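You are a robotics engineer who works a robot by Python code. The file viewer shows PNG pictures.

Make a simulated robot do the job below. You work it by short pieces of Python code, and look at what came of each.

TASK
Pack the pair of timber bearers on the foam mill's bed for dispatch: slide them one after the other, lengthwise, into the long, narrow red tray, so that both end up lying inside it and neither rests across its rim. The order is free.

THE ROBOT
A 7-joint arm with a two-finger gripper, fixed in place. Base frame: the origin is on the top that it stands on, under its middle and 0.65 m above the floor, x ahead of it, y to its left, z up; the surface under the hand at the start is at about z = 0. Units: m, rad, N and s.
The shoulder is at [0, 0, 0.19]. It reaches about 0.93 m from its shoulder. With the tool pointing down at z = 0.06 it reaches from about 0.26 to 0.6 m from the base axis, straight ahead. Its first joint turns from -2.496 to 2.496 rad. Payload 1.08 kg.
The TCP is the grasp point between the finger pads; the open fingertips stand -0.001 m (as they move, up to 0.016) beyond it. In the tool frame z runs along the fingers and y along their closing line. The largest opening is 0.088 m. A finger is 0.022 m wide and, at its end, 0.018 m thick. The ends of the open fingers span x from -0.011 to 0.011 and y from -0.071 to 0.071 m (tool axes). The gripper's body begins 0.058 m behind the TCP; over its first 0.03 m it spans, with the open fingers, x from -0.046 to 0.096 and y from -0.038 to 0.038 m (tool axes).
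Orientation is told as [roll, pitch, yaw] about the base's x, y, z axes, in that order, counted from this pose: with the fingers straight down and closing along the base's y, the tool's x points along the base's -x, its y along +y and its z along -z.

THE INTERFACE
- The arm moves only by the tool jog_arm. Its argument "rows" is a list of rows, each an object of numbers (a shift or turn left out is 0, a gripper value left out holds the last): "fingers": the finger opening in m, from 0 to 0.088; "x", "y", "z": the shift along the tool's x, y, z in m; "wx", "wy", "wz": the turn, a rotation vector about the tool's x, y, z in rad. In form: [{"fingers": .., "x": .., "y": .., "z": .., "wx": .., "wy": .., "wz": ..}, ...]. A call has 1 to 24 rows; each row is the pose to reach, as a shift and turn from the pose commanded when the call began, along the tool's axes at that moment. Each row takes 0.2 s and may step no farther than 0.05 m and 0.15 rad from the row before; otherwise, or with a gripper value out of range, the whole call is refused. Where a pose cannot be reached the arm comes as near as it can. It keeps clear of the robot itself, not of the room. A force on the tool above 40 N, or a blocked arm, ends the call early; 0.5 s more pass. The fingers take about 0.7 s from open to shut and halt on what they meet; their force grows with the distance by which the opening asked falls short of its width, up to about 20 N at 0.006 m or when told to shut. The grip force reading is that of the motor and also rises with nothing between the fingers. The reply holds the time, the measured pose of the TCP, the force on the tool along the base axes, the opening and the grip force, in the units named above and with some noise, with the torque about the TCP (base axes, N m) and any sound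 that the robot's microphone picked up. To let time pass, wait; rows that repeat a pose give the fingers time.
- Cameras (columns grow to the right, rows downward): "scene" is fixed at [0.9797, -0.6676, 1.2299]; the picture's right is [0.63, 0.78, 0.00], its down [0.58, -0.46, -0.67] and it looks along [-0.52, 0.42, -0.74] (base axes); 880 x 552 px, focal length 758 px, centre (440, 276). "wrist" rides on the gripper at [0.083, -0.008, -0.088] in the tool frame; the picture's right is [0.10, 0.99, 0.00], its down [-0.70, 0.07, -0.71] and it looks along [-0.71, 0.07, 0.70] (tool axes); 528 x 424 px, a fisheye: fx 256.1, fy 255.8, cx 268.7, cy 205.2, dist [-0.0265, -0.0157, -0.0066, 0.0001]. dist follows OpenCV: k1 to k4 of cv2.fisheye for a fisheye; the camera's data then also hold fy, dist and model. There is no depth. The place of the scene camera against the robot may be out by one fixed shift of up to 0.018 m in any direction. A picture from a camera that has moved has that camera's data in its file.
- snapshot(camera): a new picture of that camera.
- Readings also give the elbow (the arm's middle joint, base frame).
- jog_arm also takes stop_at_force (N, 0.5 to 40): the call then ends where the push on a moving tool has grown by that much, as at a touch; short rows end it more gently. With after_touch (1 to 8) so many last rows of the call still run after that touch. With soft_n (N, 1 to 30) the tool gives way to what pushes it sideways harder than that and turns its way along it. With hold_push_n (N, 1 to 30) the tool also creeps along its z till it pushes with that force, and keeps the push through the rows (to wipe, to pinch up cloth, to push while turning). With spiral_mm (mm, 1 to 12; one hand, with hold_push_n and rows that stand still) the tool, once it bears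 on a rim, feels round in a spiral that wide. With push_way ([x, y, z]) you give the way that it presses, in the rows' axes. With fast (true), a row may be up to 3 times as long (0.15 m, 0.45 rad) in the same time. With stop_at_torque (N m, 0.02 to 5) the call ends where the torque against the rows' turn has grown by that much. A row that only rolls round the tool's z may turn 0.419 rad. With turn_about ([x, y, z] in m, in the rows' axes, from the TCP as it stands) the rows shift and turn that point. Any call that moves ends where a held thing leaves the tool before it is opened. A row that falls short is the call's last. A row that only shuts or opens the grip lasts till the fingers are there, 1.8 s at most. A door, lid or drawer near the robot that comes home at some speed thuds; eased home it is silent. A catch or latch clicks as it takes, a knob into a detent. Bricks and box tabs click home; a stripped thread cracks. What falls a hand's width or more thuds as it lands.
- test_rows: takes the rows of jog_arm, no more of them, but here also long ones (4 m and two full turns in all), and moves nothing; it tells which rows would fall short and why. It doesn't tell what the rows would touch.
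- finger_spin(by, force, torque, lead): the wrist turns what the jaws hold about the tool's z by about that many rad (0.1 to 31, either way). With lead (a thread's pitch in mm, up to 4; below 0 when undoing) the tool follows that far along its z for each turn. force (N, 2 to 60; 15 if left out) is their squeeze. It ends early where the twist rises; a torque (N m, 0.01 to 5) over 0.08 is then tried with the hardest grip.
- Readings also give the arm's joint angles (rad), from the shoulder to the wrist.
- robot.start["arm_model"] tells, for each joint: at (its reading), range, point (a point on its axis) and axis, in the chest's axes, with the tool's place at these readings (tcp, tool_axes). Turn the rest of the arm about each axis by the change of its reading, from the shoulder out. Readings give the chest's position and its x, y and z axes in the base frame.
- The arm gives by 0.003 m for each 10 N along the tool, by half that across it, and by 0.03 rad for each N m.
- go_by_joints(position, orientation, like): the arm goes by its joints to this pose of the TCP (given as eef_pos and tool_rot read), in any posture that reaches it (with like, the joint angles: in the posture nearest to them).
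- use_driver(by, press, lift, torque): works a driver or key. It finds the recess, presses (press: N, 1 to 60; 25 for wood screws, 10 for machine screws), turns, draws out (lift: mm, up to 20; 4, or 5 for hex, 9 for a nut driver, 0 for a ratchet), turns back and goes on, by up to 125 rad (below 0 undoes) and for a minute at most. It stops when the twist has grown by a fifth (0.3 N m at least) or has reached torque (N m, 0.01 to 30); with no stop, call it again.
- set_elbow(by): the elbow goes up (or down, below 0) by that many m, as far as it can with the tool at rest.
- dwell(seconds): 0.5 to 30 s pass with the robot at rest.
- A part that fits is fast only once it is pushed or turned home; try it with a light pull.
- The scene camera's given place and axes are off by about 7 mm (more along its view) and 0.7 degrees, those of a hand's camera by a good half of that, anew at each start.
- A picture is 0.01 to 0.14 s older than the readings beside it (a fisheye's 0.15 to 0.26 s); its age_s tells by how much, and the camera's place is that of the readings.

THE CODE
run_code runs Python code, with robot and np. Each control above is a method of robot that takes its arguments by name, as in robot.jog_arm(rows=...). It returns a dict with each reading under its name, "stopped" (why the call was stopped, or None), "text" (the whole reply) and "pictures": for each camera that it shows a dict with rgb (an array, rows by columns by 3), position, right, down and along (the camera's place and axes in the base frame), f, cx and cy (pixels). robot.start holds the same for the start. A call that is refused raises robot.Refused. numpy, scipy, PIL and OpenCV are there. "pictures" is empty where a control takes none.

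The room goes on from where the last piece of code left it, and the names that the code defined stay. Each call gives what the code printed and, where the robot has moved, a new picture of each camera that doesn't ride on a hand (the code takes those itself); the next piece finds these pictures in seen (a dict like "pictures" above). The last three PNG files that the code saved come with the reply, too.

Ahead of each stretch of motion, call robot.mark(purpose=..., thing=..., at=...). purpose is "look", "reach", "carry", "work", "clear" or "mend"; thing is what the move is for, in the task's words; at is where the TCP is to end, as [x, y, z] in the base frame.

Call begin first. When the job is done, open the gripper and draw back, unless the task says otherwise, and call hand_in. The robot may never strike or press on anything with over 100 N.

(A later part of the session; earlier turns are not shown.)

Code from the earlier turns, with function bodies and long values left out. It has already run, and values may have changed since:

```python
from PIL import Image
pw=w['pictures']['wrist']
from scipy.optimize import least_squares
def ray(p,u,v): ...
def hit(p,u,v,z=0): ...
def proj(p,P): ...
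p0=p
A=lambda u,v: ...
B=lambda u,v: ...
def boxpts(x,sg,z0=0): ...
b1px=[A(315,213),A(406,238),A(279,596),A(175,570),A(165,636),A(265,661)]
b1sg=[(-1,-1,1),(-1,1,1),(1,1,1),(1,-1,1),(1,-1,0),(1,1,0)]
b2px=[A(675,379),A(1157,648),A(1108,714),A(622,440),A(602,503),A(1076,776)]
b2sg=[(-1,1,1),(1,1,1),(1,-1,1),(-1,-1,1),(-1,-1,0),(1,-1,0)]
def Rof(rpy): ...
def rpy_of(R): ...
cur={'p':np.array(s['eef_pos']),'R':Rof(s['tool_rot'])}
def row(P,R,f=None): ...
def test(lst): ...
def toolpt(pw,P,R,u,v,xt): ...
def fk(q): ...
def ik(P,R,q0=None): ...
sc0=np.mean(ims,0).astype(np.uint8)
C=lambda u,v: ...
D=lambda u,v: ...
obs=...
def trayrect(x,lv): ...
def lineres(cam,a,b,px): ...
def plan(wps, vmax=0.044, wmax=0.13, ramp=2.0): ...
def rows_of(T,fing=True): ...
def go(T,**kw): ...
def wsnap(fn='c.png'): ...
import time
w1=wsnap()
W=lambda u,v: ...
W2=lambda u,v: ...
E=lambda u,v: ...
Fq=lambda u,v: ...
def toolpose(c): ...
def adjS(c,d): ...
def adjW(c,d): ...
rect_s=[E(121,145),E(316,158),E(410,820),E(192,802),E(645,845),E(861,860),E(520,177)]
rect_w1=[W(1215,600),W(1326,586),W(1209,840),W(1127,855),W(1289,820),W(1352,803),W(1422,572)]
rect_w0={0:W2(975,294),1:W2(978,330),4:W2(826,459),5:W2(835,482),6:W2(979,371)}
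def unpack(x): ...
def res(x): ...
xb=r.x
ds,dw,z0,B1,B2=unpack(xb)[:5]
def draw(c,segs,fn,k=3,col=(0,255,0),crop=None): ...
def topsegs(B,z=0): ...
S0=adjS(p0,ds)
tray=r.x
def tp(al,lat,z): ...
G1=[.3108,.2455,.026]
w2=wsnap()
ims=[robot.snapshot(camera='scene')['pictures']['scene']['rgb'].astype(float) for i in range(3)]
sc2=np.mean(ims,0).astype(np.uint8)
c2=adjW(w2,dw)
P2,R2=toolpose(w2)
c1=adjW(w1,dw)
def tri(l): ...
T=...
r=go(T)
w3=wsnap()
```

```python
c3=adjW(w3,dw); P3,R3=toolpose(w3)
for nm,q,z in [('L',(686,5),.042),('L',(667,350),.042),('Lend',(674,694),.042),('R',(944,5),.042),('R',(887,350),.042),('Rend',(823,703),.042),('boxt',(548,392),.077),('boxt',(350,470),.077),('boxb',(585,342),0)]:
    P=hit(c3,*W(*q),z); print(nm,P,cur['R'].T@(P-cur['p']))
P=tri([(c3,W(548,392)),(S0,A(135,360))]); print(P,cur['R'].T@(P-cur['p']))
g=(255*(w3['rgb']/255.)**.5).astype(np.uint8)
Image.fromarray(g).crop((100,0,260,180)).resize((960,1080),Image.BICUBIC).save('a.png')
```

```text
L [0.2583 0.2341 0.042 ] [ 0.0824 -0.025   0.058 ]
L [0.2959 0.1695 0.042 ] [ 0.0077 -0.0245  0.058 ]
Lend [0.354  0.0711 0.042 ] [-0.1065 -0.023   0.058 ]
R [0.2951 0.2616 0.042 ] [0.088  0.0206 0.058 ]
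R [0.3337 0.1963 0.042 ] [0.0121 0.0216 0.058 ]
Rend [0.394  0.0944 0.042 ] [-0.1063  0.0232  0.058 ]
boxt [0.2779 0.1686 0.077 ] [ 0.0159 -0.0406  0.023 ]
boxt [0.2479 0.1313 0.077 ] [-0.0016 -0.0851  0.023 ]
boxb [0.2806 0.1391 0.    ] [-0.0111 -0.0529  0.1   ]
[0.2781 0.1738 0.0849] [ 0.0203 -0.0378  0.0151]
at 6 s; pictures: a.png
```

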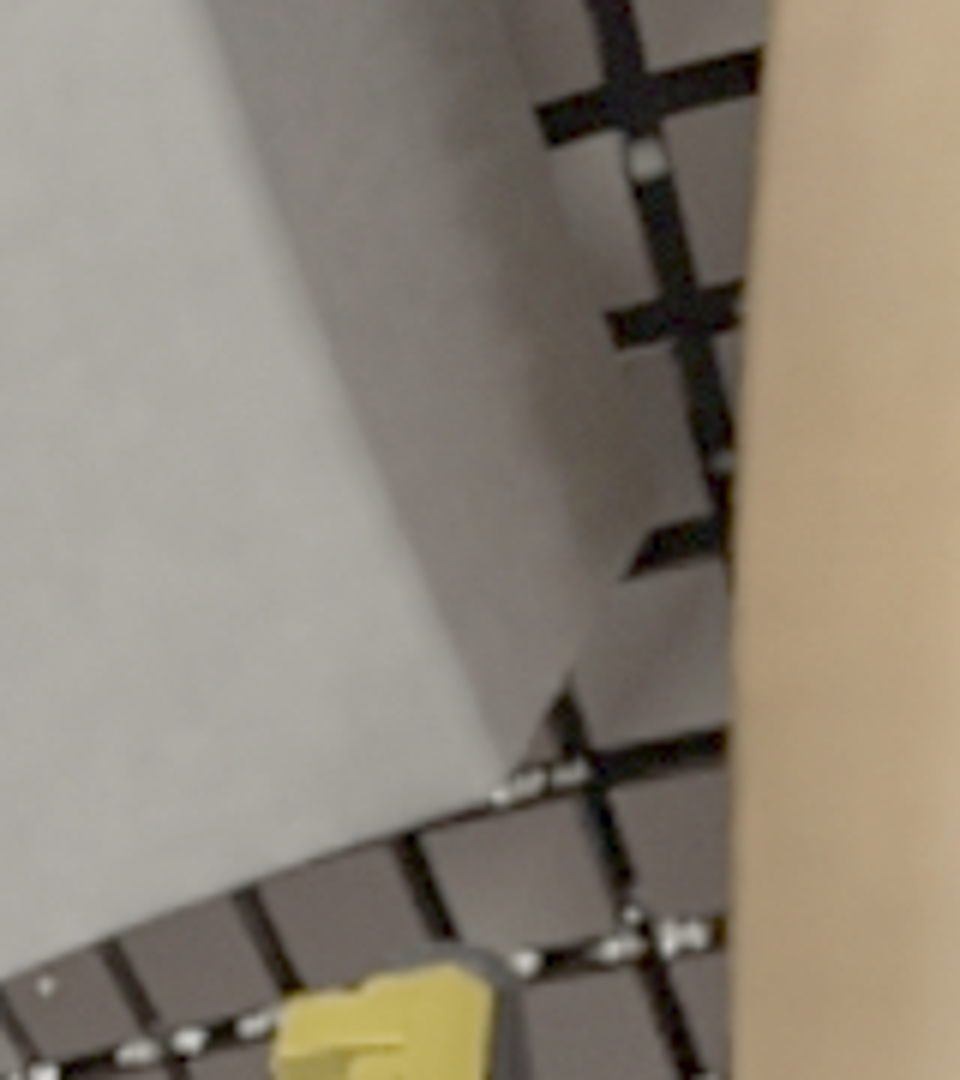

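```python
H_=lambda u,v:(500+(u+.5)/10-.5,210+(v+.5)/10-.5)
K_=lambda u,v:(100+(u+.5)/6-.5,(v+.5)/6-.5)
spec=dict(ds=ds,dw=dw,z0=[0.],B1=B1[:3],B2=B2[:3],B3=[.314,.188,-1.04],dim=B1[3:],rp=unpack(xb)[5].ravel(),ft=[.039,.003],fb=[.0155,-.058],box=[.184,.258,.276,.179,.15,.05,.08],n0=np.zeros(6),n1=np.zeros(6),n2=np.zeros(6),n3=np.zeros(6))
def pack(sp): return np.concatenate([np.array(v,float) for v in sp.values()])
def unp(x,sp):
    o={};i=0
    for k,v in sp.items(): o[k]=x[i:i+len(v)]; i+=len(v)
    return o
def res2(x,detail=False):
    u=unp(x,spec); z0=u['z0'][0]; o={}
    S=adjS(p0,u['ds']); cs=[adjW(c,u['dw']+u['n%d'%i]) for i,c in enumerate((pw,w1,w2,w3))]
    b1,b2,b3=[np.r_[u[k],u['dim']] for k in('B1','B2','B3')]
    pr=lambda c,P,q,sg:((proj(c,P)-np.array(q))/sg).ravel()
    o['prior']=np.r_[u['ds'][:3]/.008,u['ds'][3:]/.008,u['dw'][:3]/.004,u['dw'][3:]/.005,z0/.003]
    o['n']=np.concatenate([u['n%d'%i]/np.array([.0008]*3+[.002]*3) for i in range(4)])
    o['S']=np.r_[pr(S,boxpts(b1,b1sg,z0),b1px,.5),pr(S,boxpts(b2,b2sg,z0),b2px,.5),pr(S,boxpts(b3,b1sg[2:],z0),[H_(578,1112),H_(355,1065),H_(345,1198),H_(562,1248)],.6)]
    P=np.c_[u['rp'].reshape(7,2),np.full(7,z0)]
    o['rect']=np.r_[pr(S,P,rect_s,.4),pr(cs[1],P,rect_w1,.8),pr(cs[0],P[list(rect_w0)],list(rect_w0.values()),.8),pr(cs[2],P[:4],[W(1301,746),W(1417,722),W(1251,944),W(1167,963)],.8),pr(cs[3],P[[0,1,2,3,4,6]],[W(1349,527),W(1445,518),W(1294,819),W(1210,839),W(1368,797),W(1522,511)],.8)]
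    l=list(pr(cs[1],boxpts(b1,[(1,-1,1),(1,1,1)],z0),[W(684,667),W(812,678)],.8))+list(pr(cs[3],boxpts(b3,[(1,-1,1),(1,1,1)],z0),[W(674,694),W(823,703)],.8))
    for c,b,sd,pp in((cs[1],b1,-1,[W(708,5),W(686,330)]),(cs[1],b1,1,[W(927,5),W(872,330)]),(cs[3],b3,-1,[W(686,5),W(667,350)]),(cs[3],b3,1,[W(944,5),W(887,350)]),(cs[2],b3,1,[W(768,500),W(740,915)])):
        a_,b_=boxpts(b,[(-1,sd,1),(1,sd,1)],z0); l+=[lineres(c,a_,b_,q)/.8 for q in pp]
    l+=list(pr(cs[2],boxpts(b3,[(-1,-1,1),(-1,1,1),(-1,-1,0),(-1,1,0)],z0),[W(462,185),W(795,180),W(565,130),W(805,135)],1.5))
    o['b1w']=np.array(l)
    o['b2w']=np.r_[pr(cs[1],boxpts(b2,[(-1,1,1),(-1,-1,1),(1,1,1),(1,-1,1),(-1,1,0),(-1,-1,0)],z0),[W(1342,265),W(1265,375),W(1542,560),W(1492,613),W(1275,217),W(1203,314)],1),
       pr(cs[2],boxpts(b2,[(-1,1,1),(-1,-1,1),(-1,1,0),(-1,-1,0)],z0),[W(1541,413),W(1440,553),W(1444,317),W(1350,438)],1),pr(cs[3],boxpts(b2,[(-1,-1,1),(-1,-1,0)],z0),[W(1444,238),W(1356,188)],1)]
    bx=u['box']; h=bx[6]
    o['box']=np.r_[pr(S,[[*bx[:2],h],[*bx[2:4],h],[*bx[2:4],z0],[*bx[4:6],h]],[H_(436,123),H_(470,520),H_(440,775),(450,260)],.6),pr(cs[1],[[*bx[:2],h],[*bx[:2],z0],[*bx[2:4],z0],[*bx[4:6],h]],[W(287,152),W(443,97),W(572,420),W(142,671)],1.2),
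        pr(cs[2],[[*bx[:2],z0],[*bx[4:6],h]],[W(322,125),W(85,803)],1.2),pr(cs[3],[[*bx[2:4],h],[*bx[2:4],z0],[*bx[4:6],h]],[K_(503,785),K_(657,520),W(63,611)],1.2)]
    Pt,Rt=toolpose(w1); cf=adjW(w1,u['dw']); ft,fb=u['ft'],u['fb']
    o['fing']=np.r_[pr(cf,Pt+np.array([[.011,-ft[0],ft[1]],[.011,ft[0],ft[1]],[.011,-fb[0],fb[1]],[.011,fb[0],fb[1]]])@Rt.T,[W(530,490),W(1020,527),W(612,885),W(920,897)],1.),pr(S,Pt+np.array([[-.011,-ft[0],ft[1]],[-.011,ft[0],ft[1]]])@Rt.T,[Fq(262,683),Fq(642,792)],.9)]
    return o if detail else np.concatenate(list(o.values()))
r=least_squares(res2,pack(spec),x_scale=.01,loss='soft_l1'); U=unp(r.x,spec)
for k,v in U.items(): print(k,v)
for k,v in res2(r.x,True).items(): print(k,np.round(v,1))
for nm,P in (('corner',np.r_[U['box'][2:4],0]),('corner2',np.r_[U['box'][4:6],0]),('centre',np.r_[U['B3'][:2],0])): print(nm,cur['R'].T@(P-cur['p']))
```

```text
ds [-0.0044  0.0041 -0.0034 -0.0064 -0.0034  0.0013]
dw [-0.0023  0.0049  0.0005 -0.0071  0.      0.0016]
z0 [0.0003]
B1 [ 0.3131  0.2413 -1.0582]
B2 [0.5201 0.3699 0.1719]
B3 [ 0.3128  0.1889 -1.0464]
dim [0.2196 0.044  0.043 ]
rp [0.5338 0.2538 0.5784 0.2984 0.7537 0.1253 0.7089 0.0799 0.8024 0.1731
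 0.8456 0.2183 0.6268 0.3462]
ft [0.0387 0.0056]
fb [ 0.0153 -0.0567]
box [0.1875 0.2545 0.2771 0.1757 0.1462 0.0256 0.0771]
n0 [-0.0002 -0.0001 -0.0002 -0.0001 -0.001   0.0006]
n1 [-0.0037  0.0003 -0.0027  0.0002 -0.0024 -0.0041]
n2 [ 0.     -0.0015  0.0025  0.0026  0.0009  0.0007]
n3 [ 0.0043  0.0003  0.0003 -0.0048  0.0031  0.0012]
prior [-0.5  0.5 -0.4 -0.8 -0.4  0.2 -0.6  1.2  0.1 -1.4  0.   0.3  0.1]
n [-0.2 -0.1 -0.2 -0.  -0.5  0.3 -4.6  0.3 -3.4  0.1 -1.2 -2.1  0.  -1.9
  3.2  1.3  0.4  0.4  5.4  0.4  0.4 -2.4  1.5  0.6]
S [-1.  -0.3  1.6  0.1  0.2  0.5 -0.3 -1.5 -0.9 -1.3  0.3  1.   0.5  0.7
  0.8 -0.3  0.  -0.3 -0.1 -0.5 -0.   1.2  0.3  1.2  0.2  1.8  1.9 -0.7
  0.3 -0.8 -1.1  1.1]
rect [-0.2 -1.2 -1.6  0.1  0.1  0.1  0.4 -0.3 -0.  -0.3 -0.2  0.2  0.1 -0.2
  0.4  1.   0.4  0.3  0.3 -0.4  0.3  0.4 -0.2  0.1  0.4 -0.5 -0.   0.4
  0.2 -0.6 -0.   1.4 -0.6  1.2  0.2  0.5 -0.2 -1.3  0.3  0.1  0.2 -0.5
 -0.2 -0.1 -1.2  0.1  0.2  1.5  0.9  0.5 -0.7 -0.2 -0.2  0.4 -0.  -0.4
  0.4  0.2]
b1w [ 0.2  0.9  0.1 -0.2 -0.1 -0.6 -0.6 -1.2  0.2  0.3 -0.5  0.1  0.4  0.8
 -0.4 -0.6  0.   0.5  0.  -0.   0.1  0.6 -0.9  0.2  0.  -0.1]
b2w [ 1.7  0.3 -0.5  0.5 -0.3 -1.8 -0.7  0.4 -0.8 -0.5 -0.5 -0.4  0.9  0.6
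 -1.5 -0.6 -0.6 -0.2 -0.4 -0.5  0.8  0.2  0.2 -1.2]
box [ 0.7  0.8 -0.5  1.5 -1.6 -0.3  0.1 -0.3  0.2  0.9 -1.8 -0.9  0.6 -0.2
  0.1  1.1  0.  -0.4 -0.5 -0.3 -0.   0.4  0.6 -2.2  0.2  0.1]
fing [ 0.1  0.2  0.6 -0.2 -0.  -0.5 -0.1  0.5  0.3  0.8 -0.9 -0.3]
corner [ 0.0224 -0.0378  0.1   ]
corner2 [-0.0426 -0.226   0.1   ]
centre [ 0.0161 -0.0002  0.1   ]
at 6 s; pictures: none, as the robot has not moved
```

```python
e1=np.array([np.cos(-1.045),np.sin(-1.045),0]); n1=np.array([-e1[1],e1[0],0])
G1=cur['p']+.0065*e1-.0005*n1; G1[2]=.027
robot.mark(purpose='reach',thing='first timber bearer',at=G1.tolist())
T=plan([(np.r_[G1[:2],.084],[0,0,-1.046],None),(G1,[0,0,-1.046],None)],vmax=.02)
r=go(T,stop_at_force=6)
w4=wsnap(); print(toolpose(w4)[0],rpy_of(toolpose(w4)[1]))
```

```text
time_s: 9.9
eef_pos: [0.3262, 0.1703, 0.0254]
tool_rot: [0.009, 0.005, -1.044]
wrist_force: [0.6, 0.4, -0.3]
ft_torque: [0.02, -0.01, 0.0]
gripper_width: 0.0593
grip_force: 3.5
joint angles: [-0.41, 0.311, -0.127, 0.497, 0.681, 0.082, 0.995]
elbow: [0.279, 0.1708, 0.4168]
joints allow a turn about the tool's z of: [2.269, -5.236]
chest position: [-0.0008, 0.0004, 0.2754]
chest axes: [[1.0, 0.0, 0.0], [0.0, 1.0, 0.0], [0.0, 0.0, 1.0]]
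stops so far: 1, the hardest at 43 N
[0.3236 0.1678 0.0241] [ 0.0092  0.0029 -1.0459]
at 10 s; pictures: scene, c.png
```

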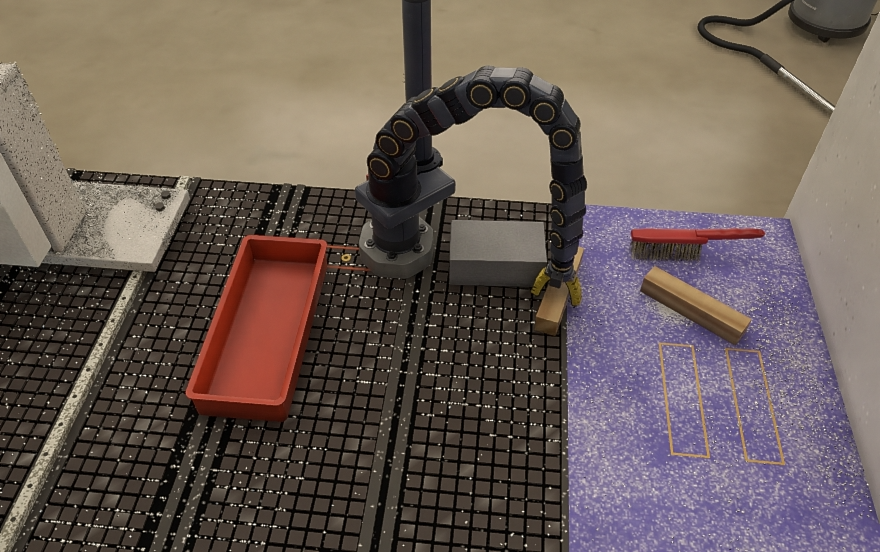

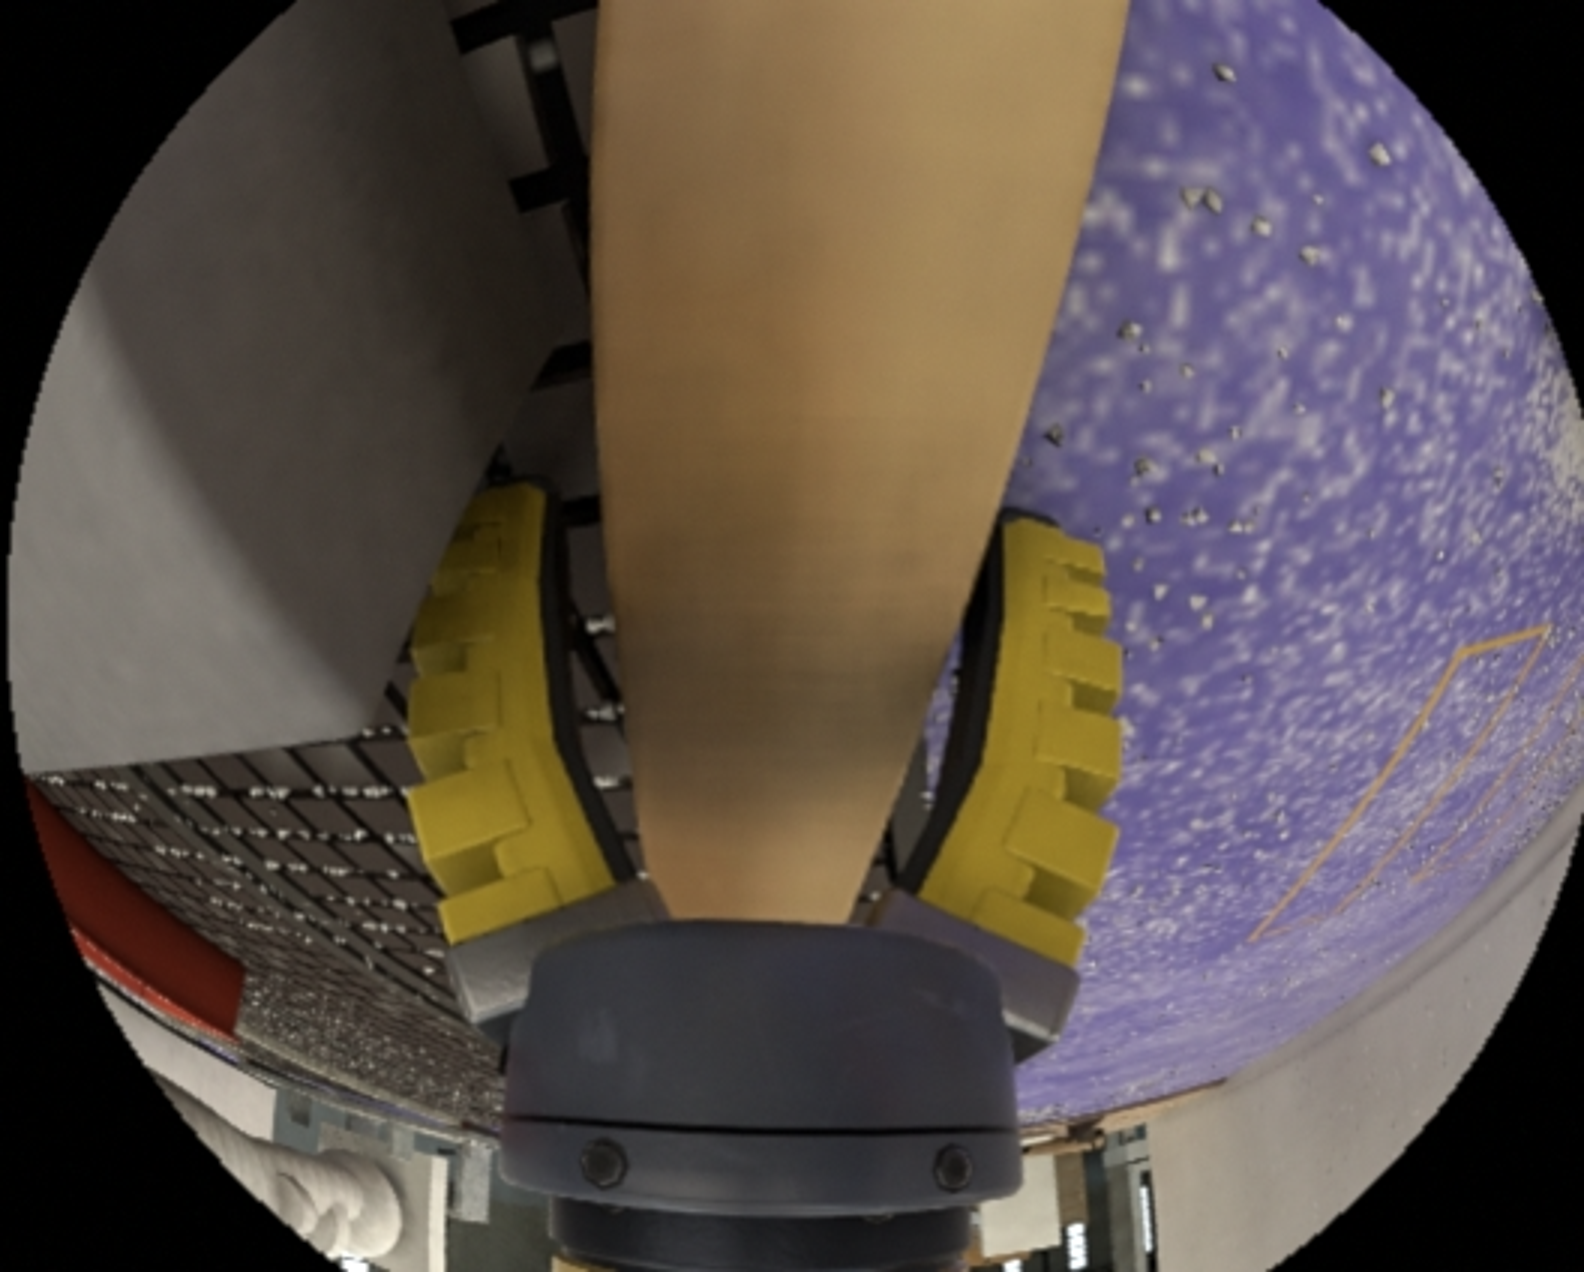

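```python
r=robot.jog_arm(rows=[{'fingers':0.0}]); cur['f']=0.0; print(r['text'])
w5=wsnap('b.png')
if 0.03<r['gripper_width']<0.055:
    up=G1+.012*n1; up[2]=.125
    robot.mark(purpose='carry',thing='first timber bearer',at=up.tolist())
    r=go(plan([(up,[0,0,-1.046],None)],vmax=.028))
    w6=wsnap()
```

```text
time_s: 10.9
eef_pos: [0.3262, 0.1705, 0.0252]
tool_rot: [0.011, 0.005, -1.043]
wrist_force: [-0.4, -0.7, 0.2]
mean force: [0.49, 0.37, -0.02]
ft_torque: [-0.08, -0.05, -0.04]
gripper_width: 0.0453
grip_force: 19.2
joint angles: [-0.41, 0.311, -0.127, 0.497, 0.679, 0.082, 0.995]
elbow: [0.279, 0.1708, 0.4168]
joints allow a turn about the tool's z of: [2.269, -5.236]
chest position: [-0.0008, 0.0004, 0.2754]
chest axes: [[1.0, 0.0, 0.0], [0.0, 1.0, 0.0], [0.0, 0.0, 1.0]]
stops so far: 1, the hardest at 43 N
time_s: 12.5
eef_pos: [0.3335, 0.1741, 0.1232]
tool_rot: [0.009, 0.005, -1.043]
wrist_force: [0.5, -0.6, -2.4]
ft_torque: [-0.05, -0.01, 0.02]
gripper_width: 0.0453
grip_force: 18.8
joint angles: [-0.356, 0.215, -0.227, 0.49, 0.686, 0.197, 1.089]
elbow: [0.2383, 0.1714, 0.4964]
joints allow a turn about the tool's z of: [2.094, -5.061]
chest position: [-0.0008, 0.0004, 0.2754]
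chest axes: [[1.0, 0.0, 0.0], [0.0, 1.0, 0.0], [0.0, 0.0, 1.0]]
stops so far: 1, the hardest at 43 N
at 13 s; pictures: scene, b.png, c.png
```

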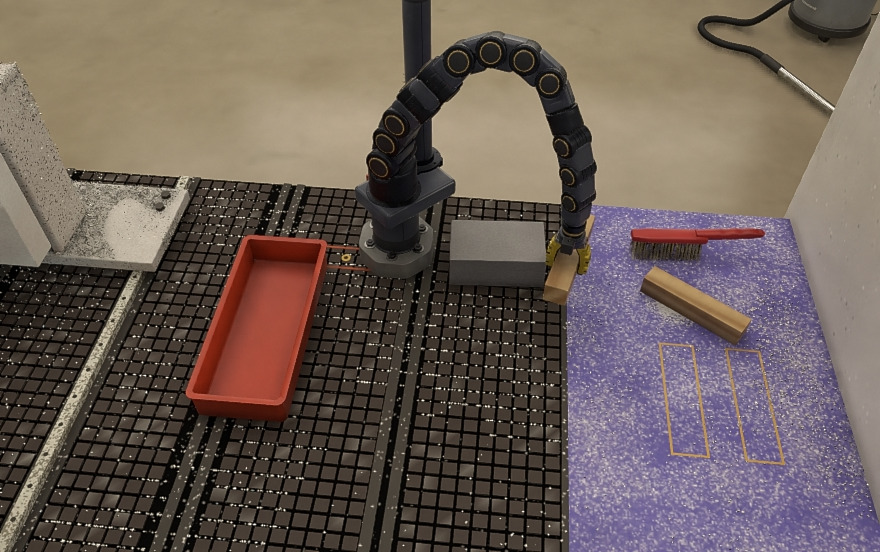

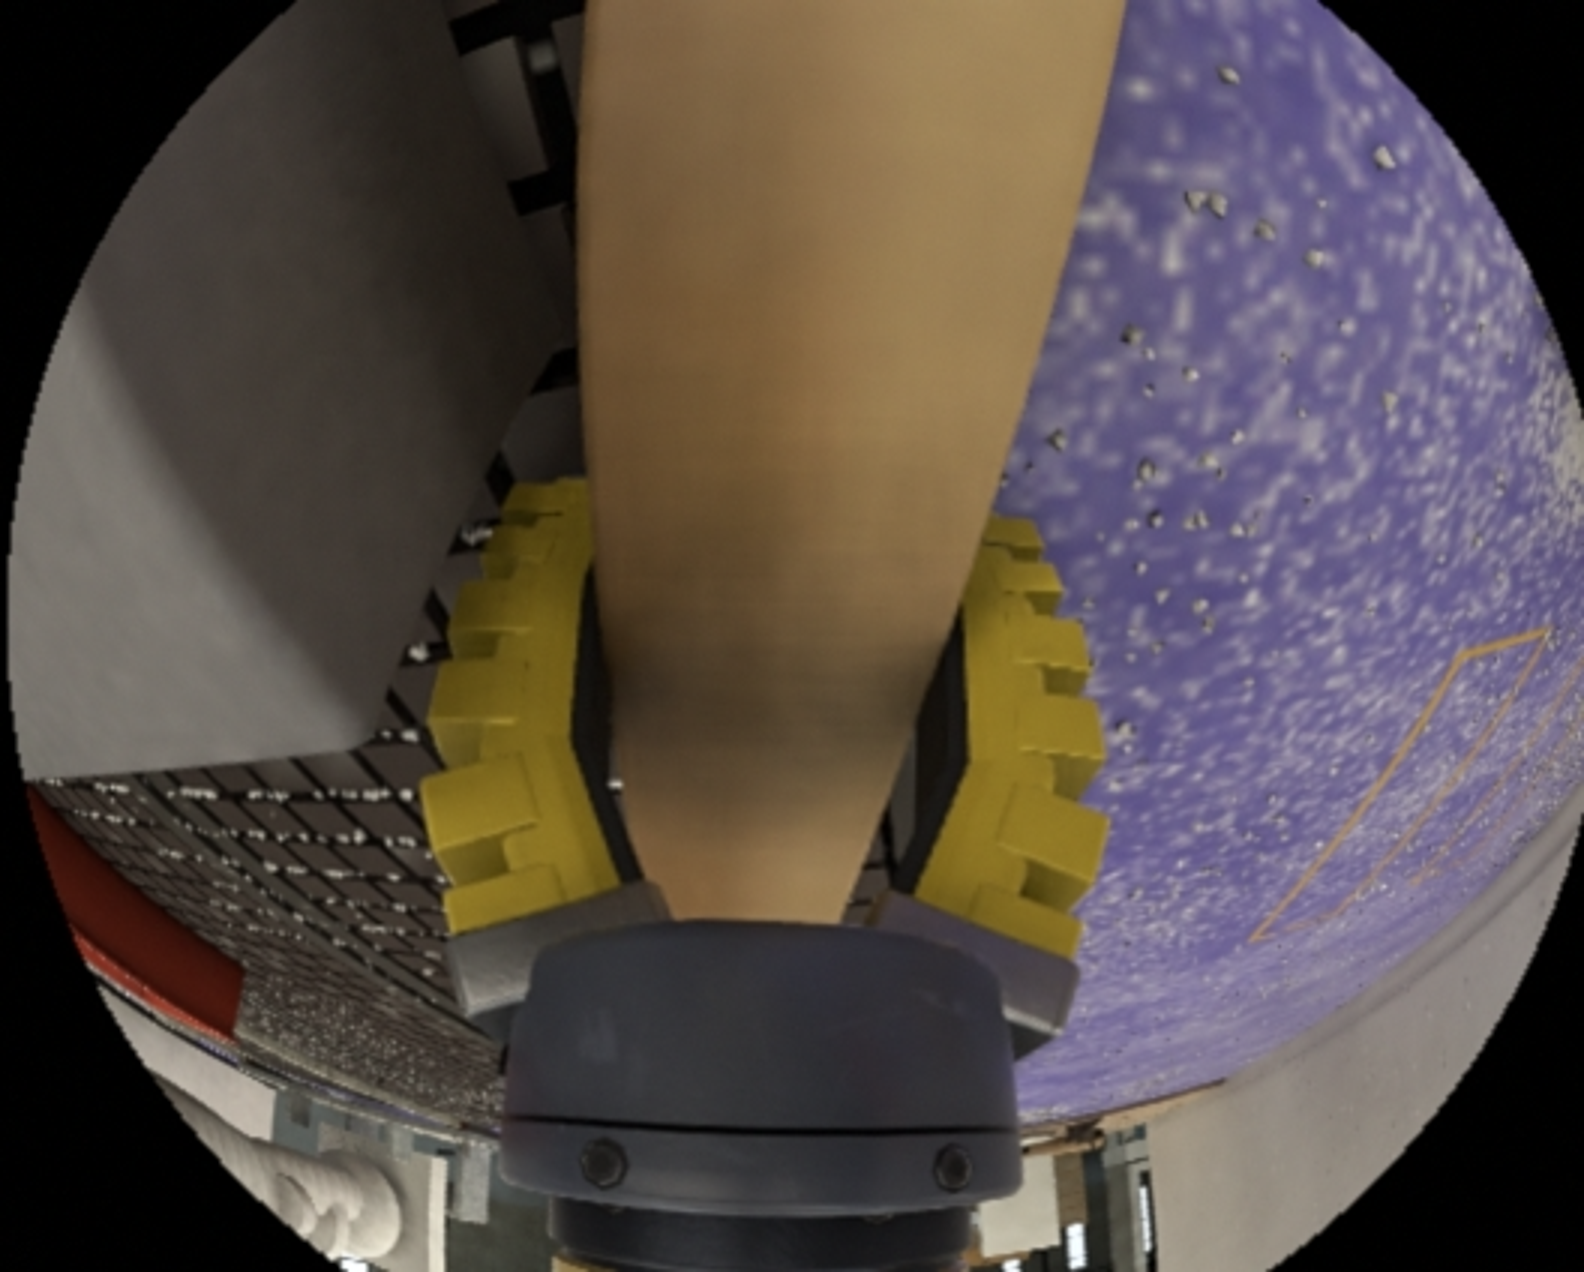

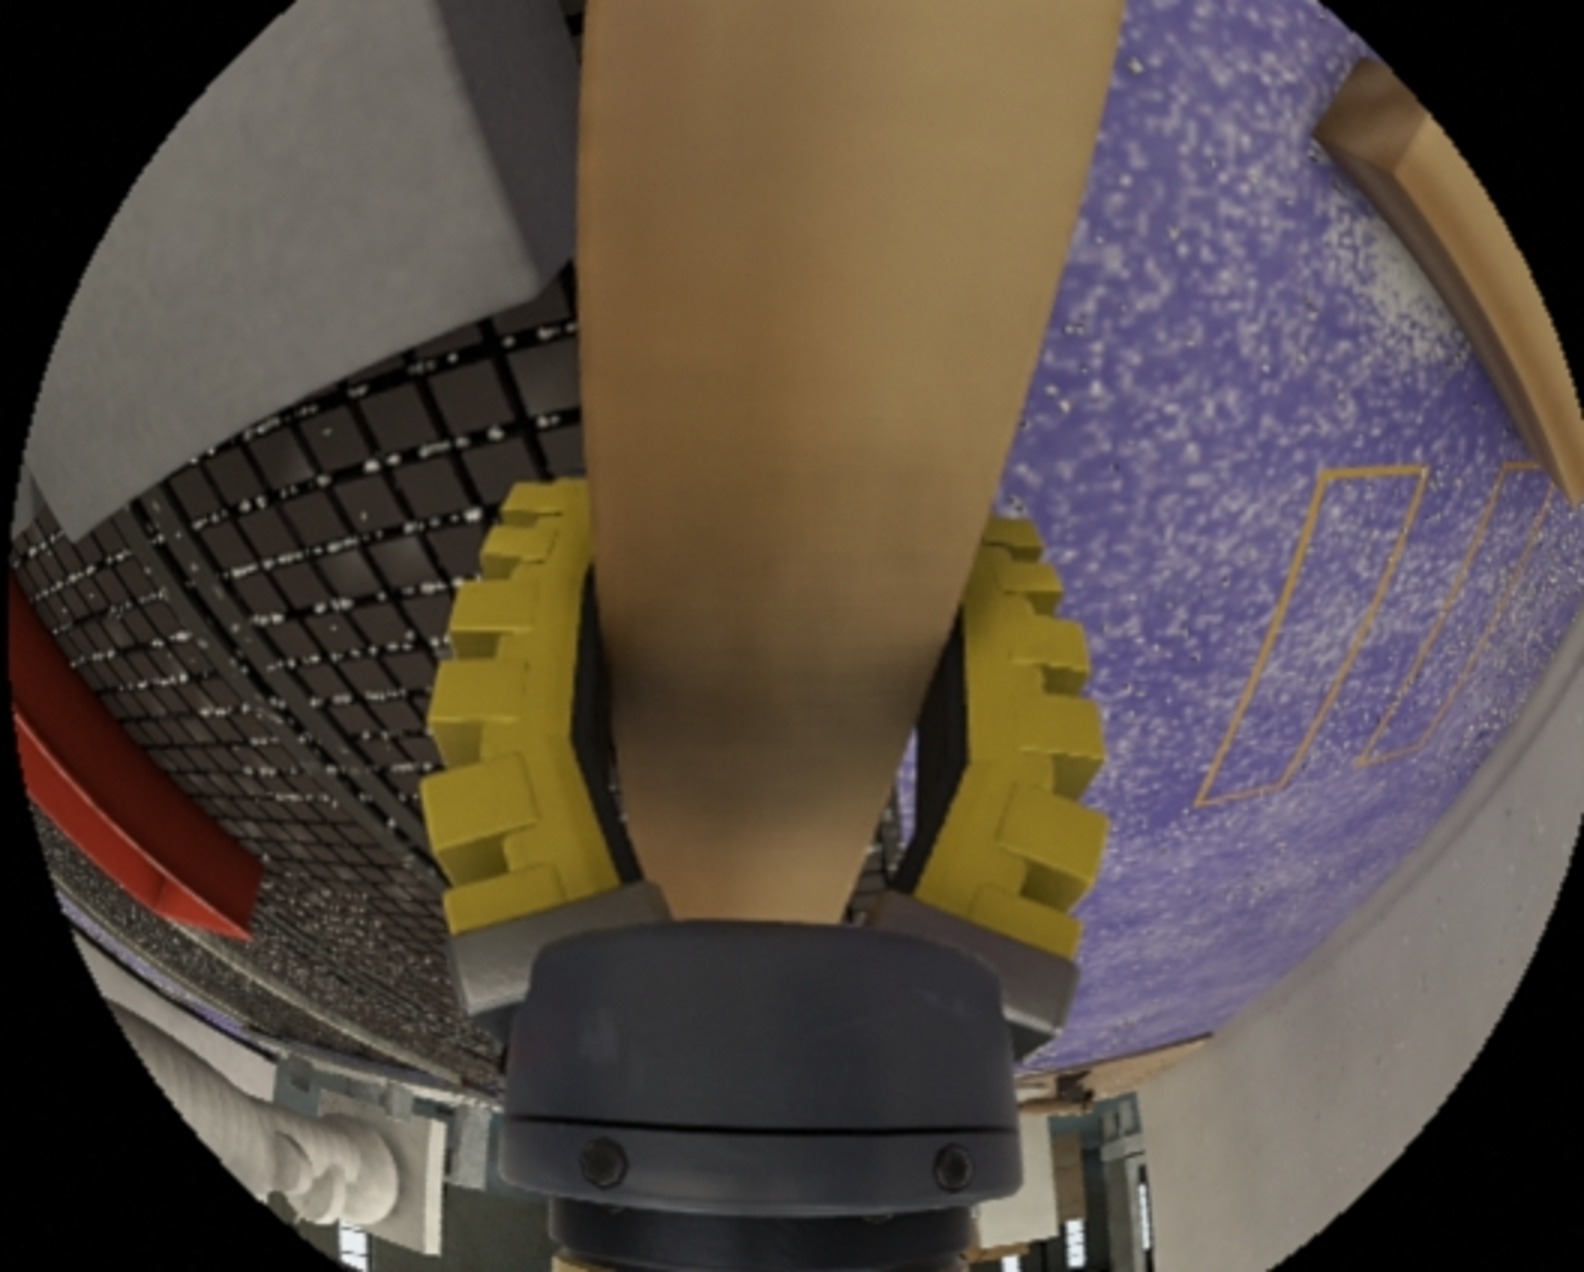

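```python
ds,dw=U['ds'],U['dw']; S0=adjS(p0,ds)
tray=least_squares(lambda x:[lineres(S0,*trayrect(x,lv)[sd],px) for lv,sd,px in obs],tray).x; print(tray); ya=tray[2]
c6=adjW(w6,dw); P6,R6=toolpose(w6)
for q in [(513,487),(1035,522),(483,550),(1060,570),(452,620),(1087,650),(428,715),(1102,750),(422,780),(1108,820)]: print(toolpt(c6,P6,R6,*W(*q),.011))
def toolz(c,P,R,q,zt):
    d=R.T@ray(c,*q); o=R.T@(c['position']-P); return o+d*(zt-o[2])/d[2]
for q in [(587,5),(1125,5),(581,400),(1022,400),(630,835),(872,835)]: print(toolz(c6,P6,R6,W(*q),-.019))
for sg in (-1,1):
  for pit in (-.22,-.28,-.34):
    print(sg,pit)
    test([([.36,0,.15],[0,0,-.97]),([.27,-.25,.15],[0,0,-.86]),(tp(0,sg*.027,.125),[0,0,ya]),(tp(-.055,sg*.027,.03),[0,0,ya]),(tp(-.055,sg*.027,.12),[0,0,ya]),
      ([.25,-.27,.16],[0,-.05,-.55]),([.45,.0,.17],[0,-.15,-.2]),([.495,.365,.12],[0,pit,.172]),([.52,.37,.025],[0,pit,.172]),([.50,.34,.13],[0,pit,.172]),([.48,0,.16],[0,pit,-.25]),([.33,-.3,.15],[0,pit,-.6]),(tp(.035,-sg*.027,.125),[0,pit,ya]),(tp(.072,-sg*.027,.03),[0,pit,ya])])
```

```text
[ 0.0157 -0.3465 -0.7694  0.3933  0.1597  0.0698  0.0123  0.001 ]
[ 0.011  -0.0418  0.0063]
[0.011  0.0414 0.0072]
[ 0.011 -0.042 -0.009]
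[ 0.011   0.0428 -0.0043]
[ 0.011  -0.0421 -0.023 ]
[ 0.011   0.0427 -0.0207]
[ 0.011  -0.0404 -0.0384]
[ 0.011   0.0403 -0.0376]
[ 0.011  -0.0384 -0.0473]
[ 0.011   0.0386 -0.0476]
[ 0.0827 -0.0217 -0.019 ]
[ 0.0896  0.0239 -0.019 ]
[ 0.0415 -0.0224 -0.019 ]
[ 0.0459  0.023  -0.019 ]
[-0.0497 -0.0234 -0.019 ]
[-0.0442  0.022  -0.019 ]
-1 -0.22
every row is in reach
-1 -0.28
every row is in reach
-1 -0.34
every row is in reach
1 -0.22
every row is in reach
1 -0.28
every row is in reach
1 -0.34
every row is in reach
at 13 s; pictures: scene
```

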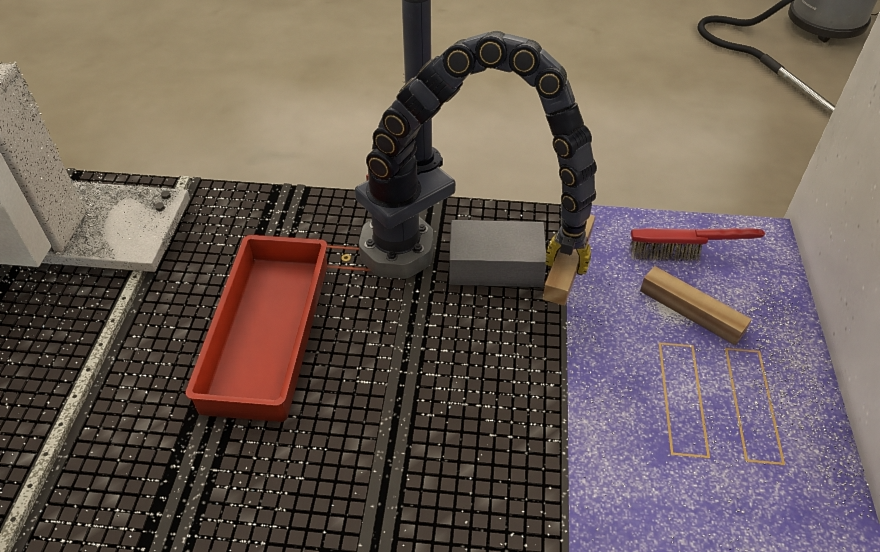

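```python
pre=tp(.015,-.028,.118)
T=plan([([.345,0,.15],[0,0,-.97],None),([.24,-.24,.15],[0,0,-.85],None),(pre,[0,0,ya],None)],vmax=.042)
print(len(T),robot.test_rows(rows=rows_of(T,False))['text'])
robot.mark(purpose='carry',thing='first timber bearer',at=pre.tolist())
r=go(T); time.sleep(.3)
w7=wsnap(); print(pre,toolpose(w7)[0],rpy_of(toolpose(w7)[1]))
draw(adjW(w7,dw),trayrect(tray,'in')+trayrect(tray,'fl'),'b.png')
```

```text
19 every row is in reach
time_s: 16.8
eef_pos: [0.0087, -0.3801, 0.1094]
tool_rot: [0.014, -0.002, -0.768]
wrist_force: [0.0, 0.1, -2.5]
ft_torque: [-0.02, -0.04, 0.03]
gripper_width: 0.0453
grip_force: 18.8
joint angles: [1.457, 0.234, 0.166, 0.483, -0.489, 0.182, -0.48]
elbow: [-0.024, -0.3005, 0.4859]
joints allow a turn about the tool's z of: [4.363, -2.793]
chest position: [-0.0008, 0.0004, 0.2754]
chest axes: [[1.0, 0.0, 0.0], [0.0, 1.0, 0.0], [0.0, 0.0, 1.0]]
stops so far: 1, the hardest at 43 N
[ 0.007 -0.377  0.118] [ 0.0071 -0.3799  0.1092] [ 0.0127 -0.0018 -0.7684]
at 17 s; pictures: scene, c.png, b.png
```

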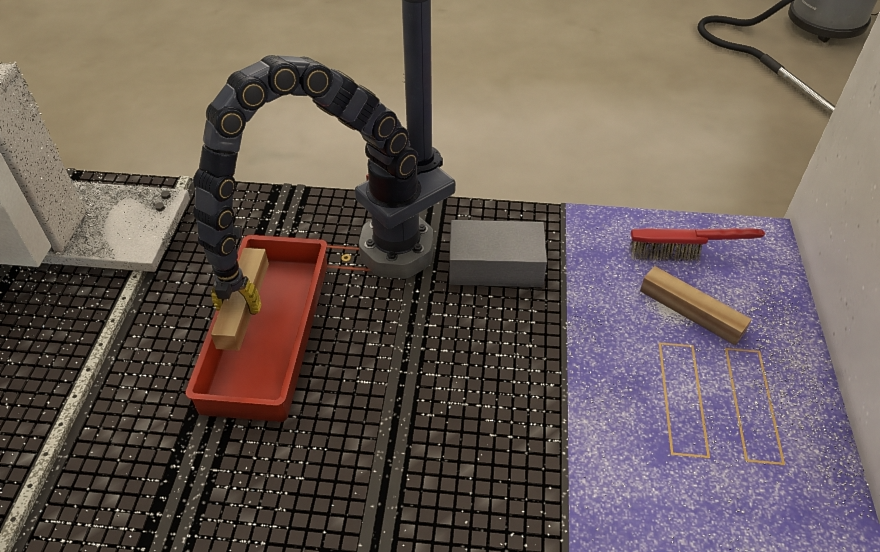

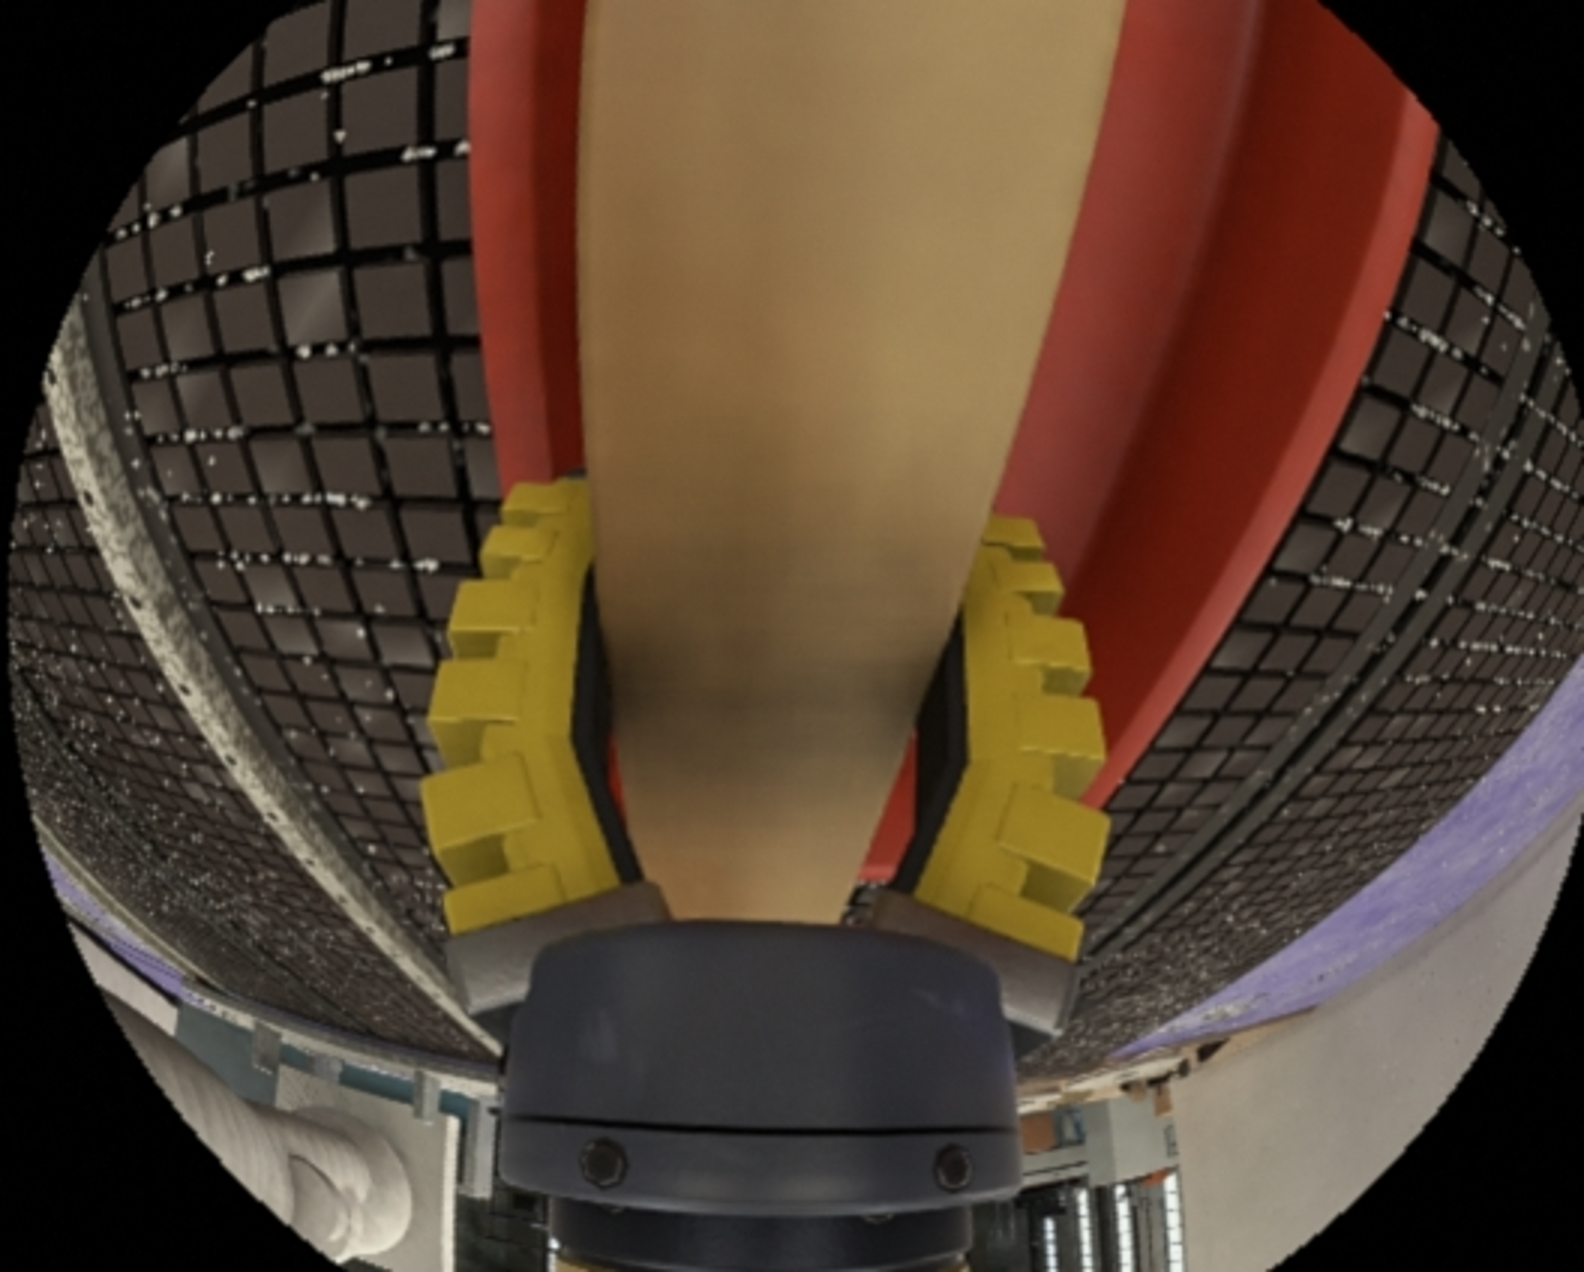

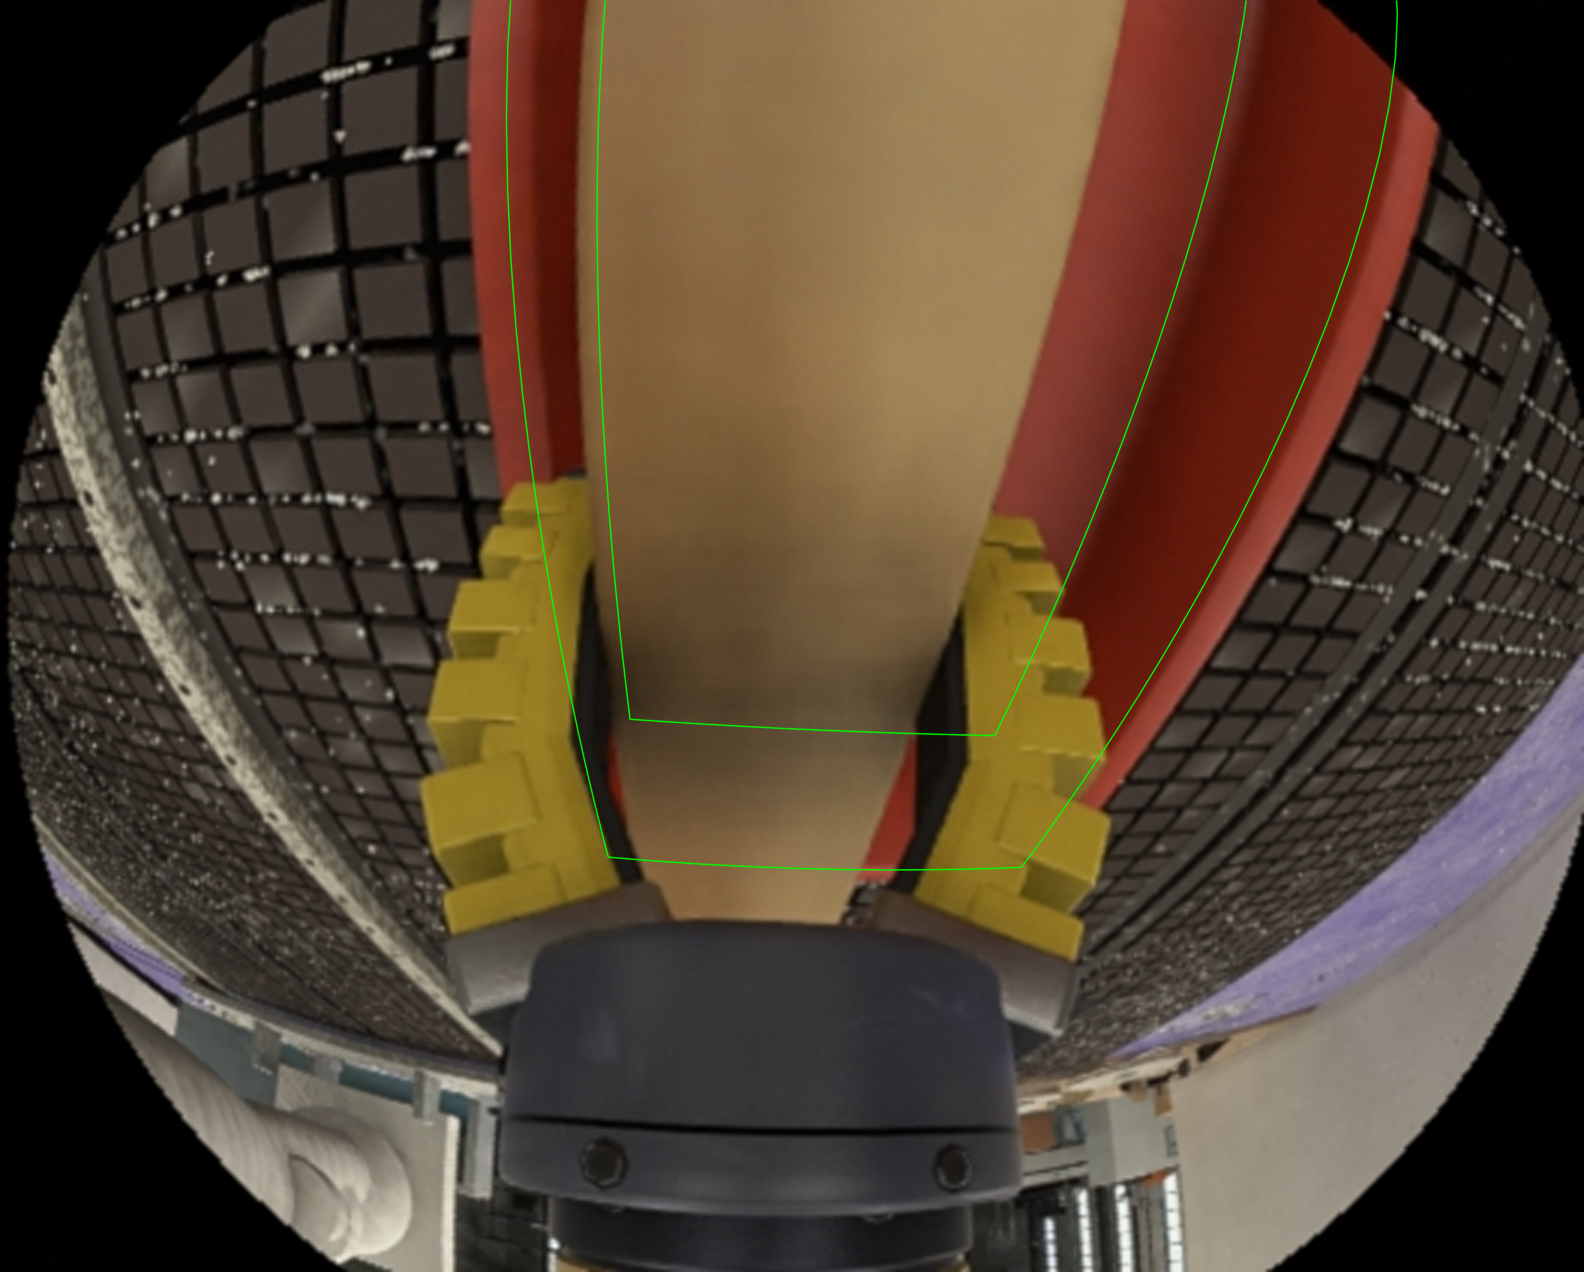

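```python
def sync(r,w):
    P,R=toolpose(w); cur['p']=(P+np.array(r['eef_pos']))/2; cur['o']=(rpy_of(R)+np.array(r['tool_rot']))/2; cur['R']=Rof(cur['o'])
sync(r,w7)
def tc(P):
    d=np.array(P)[:2]-tray[:2]; a=tray[2]; return np.array([d@[np.cos(a),np.sin(a)],d@[-np.sin(a),np.cos(a)]])
c7=adjW(w7,dw)
for nm,q,z in [('Lin',(535,10),.07),('Lin',(535,250),.07),('Lin',(552,470),.07),('Lout',(472,10),.07),('Lout',(499,470),.07),('Rin',(1402,120),.07),('Rin',(1305,400),.07),('Rin',(1115,740),.07),('Rout',(1436,140),.07),('Rout',(1105,806),.07),('Rfl',(1262,10),.005),('Rfl',(1068,598),.005),('end_out',(875,880),.07)]:
    print(nm,tc(hit(c7,*W(*q),z)))
print('tcp',tc(cur['p']))
ims=[robot.snapshot(camera='scene')['pictures']['scene']['rgb'].astype(float) for i in range(3)]
sc3=np.mean(ims,0).astype(np.uint8)
S=dict(S0); S['rgb']=sc3
loc=np.array([[.131,-.0225,-.019],[.131,.0225,-.019],[-.089,.0225,-.019],[-.089,-.0225,-.019]])
Pb=cur['p']+loc@cur['R'].T
draw(S,trayrect(tray,'in')+[(Pb[i],Pb[(i+1)%4]) for i in range(4)],'a.png',k=7,crop=(175,225,345,425))
```

```text
Lin [-0.0673 -0.0753]
Lin [-0.0222 -0.0751]
Lin [ 0.0254 -0.0753]
Lout [-0.0691 -0.0865]
Lout [ 0.0257 -0.0871]
Rin [-0.0864  0.0845]
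Rin [-0.0127  0.0826]
Rin [0.1095 0.0817]
Rout [-0.0879  0.0968]
Rout [0.1497 0.0962]
Rfl [-0.1064  0.0845]
Rfl [0.1111 0.083 ]
end_out [0.206  0.0223]
tcp [ 0.0177 -0.0295]
at 17 s; pictures: a.png
```

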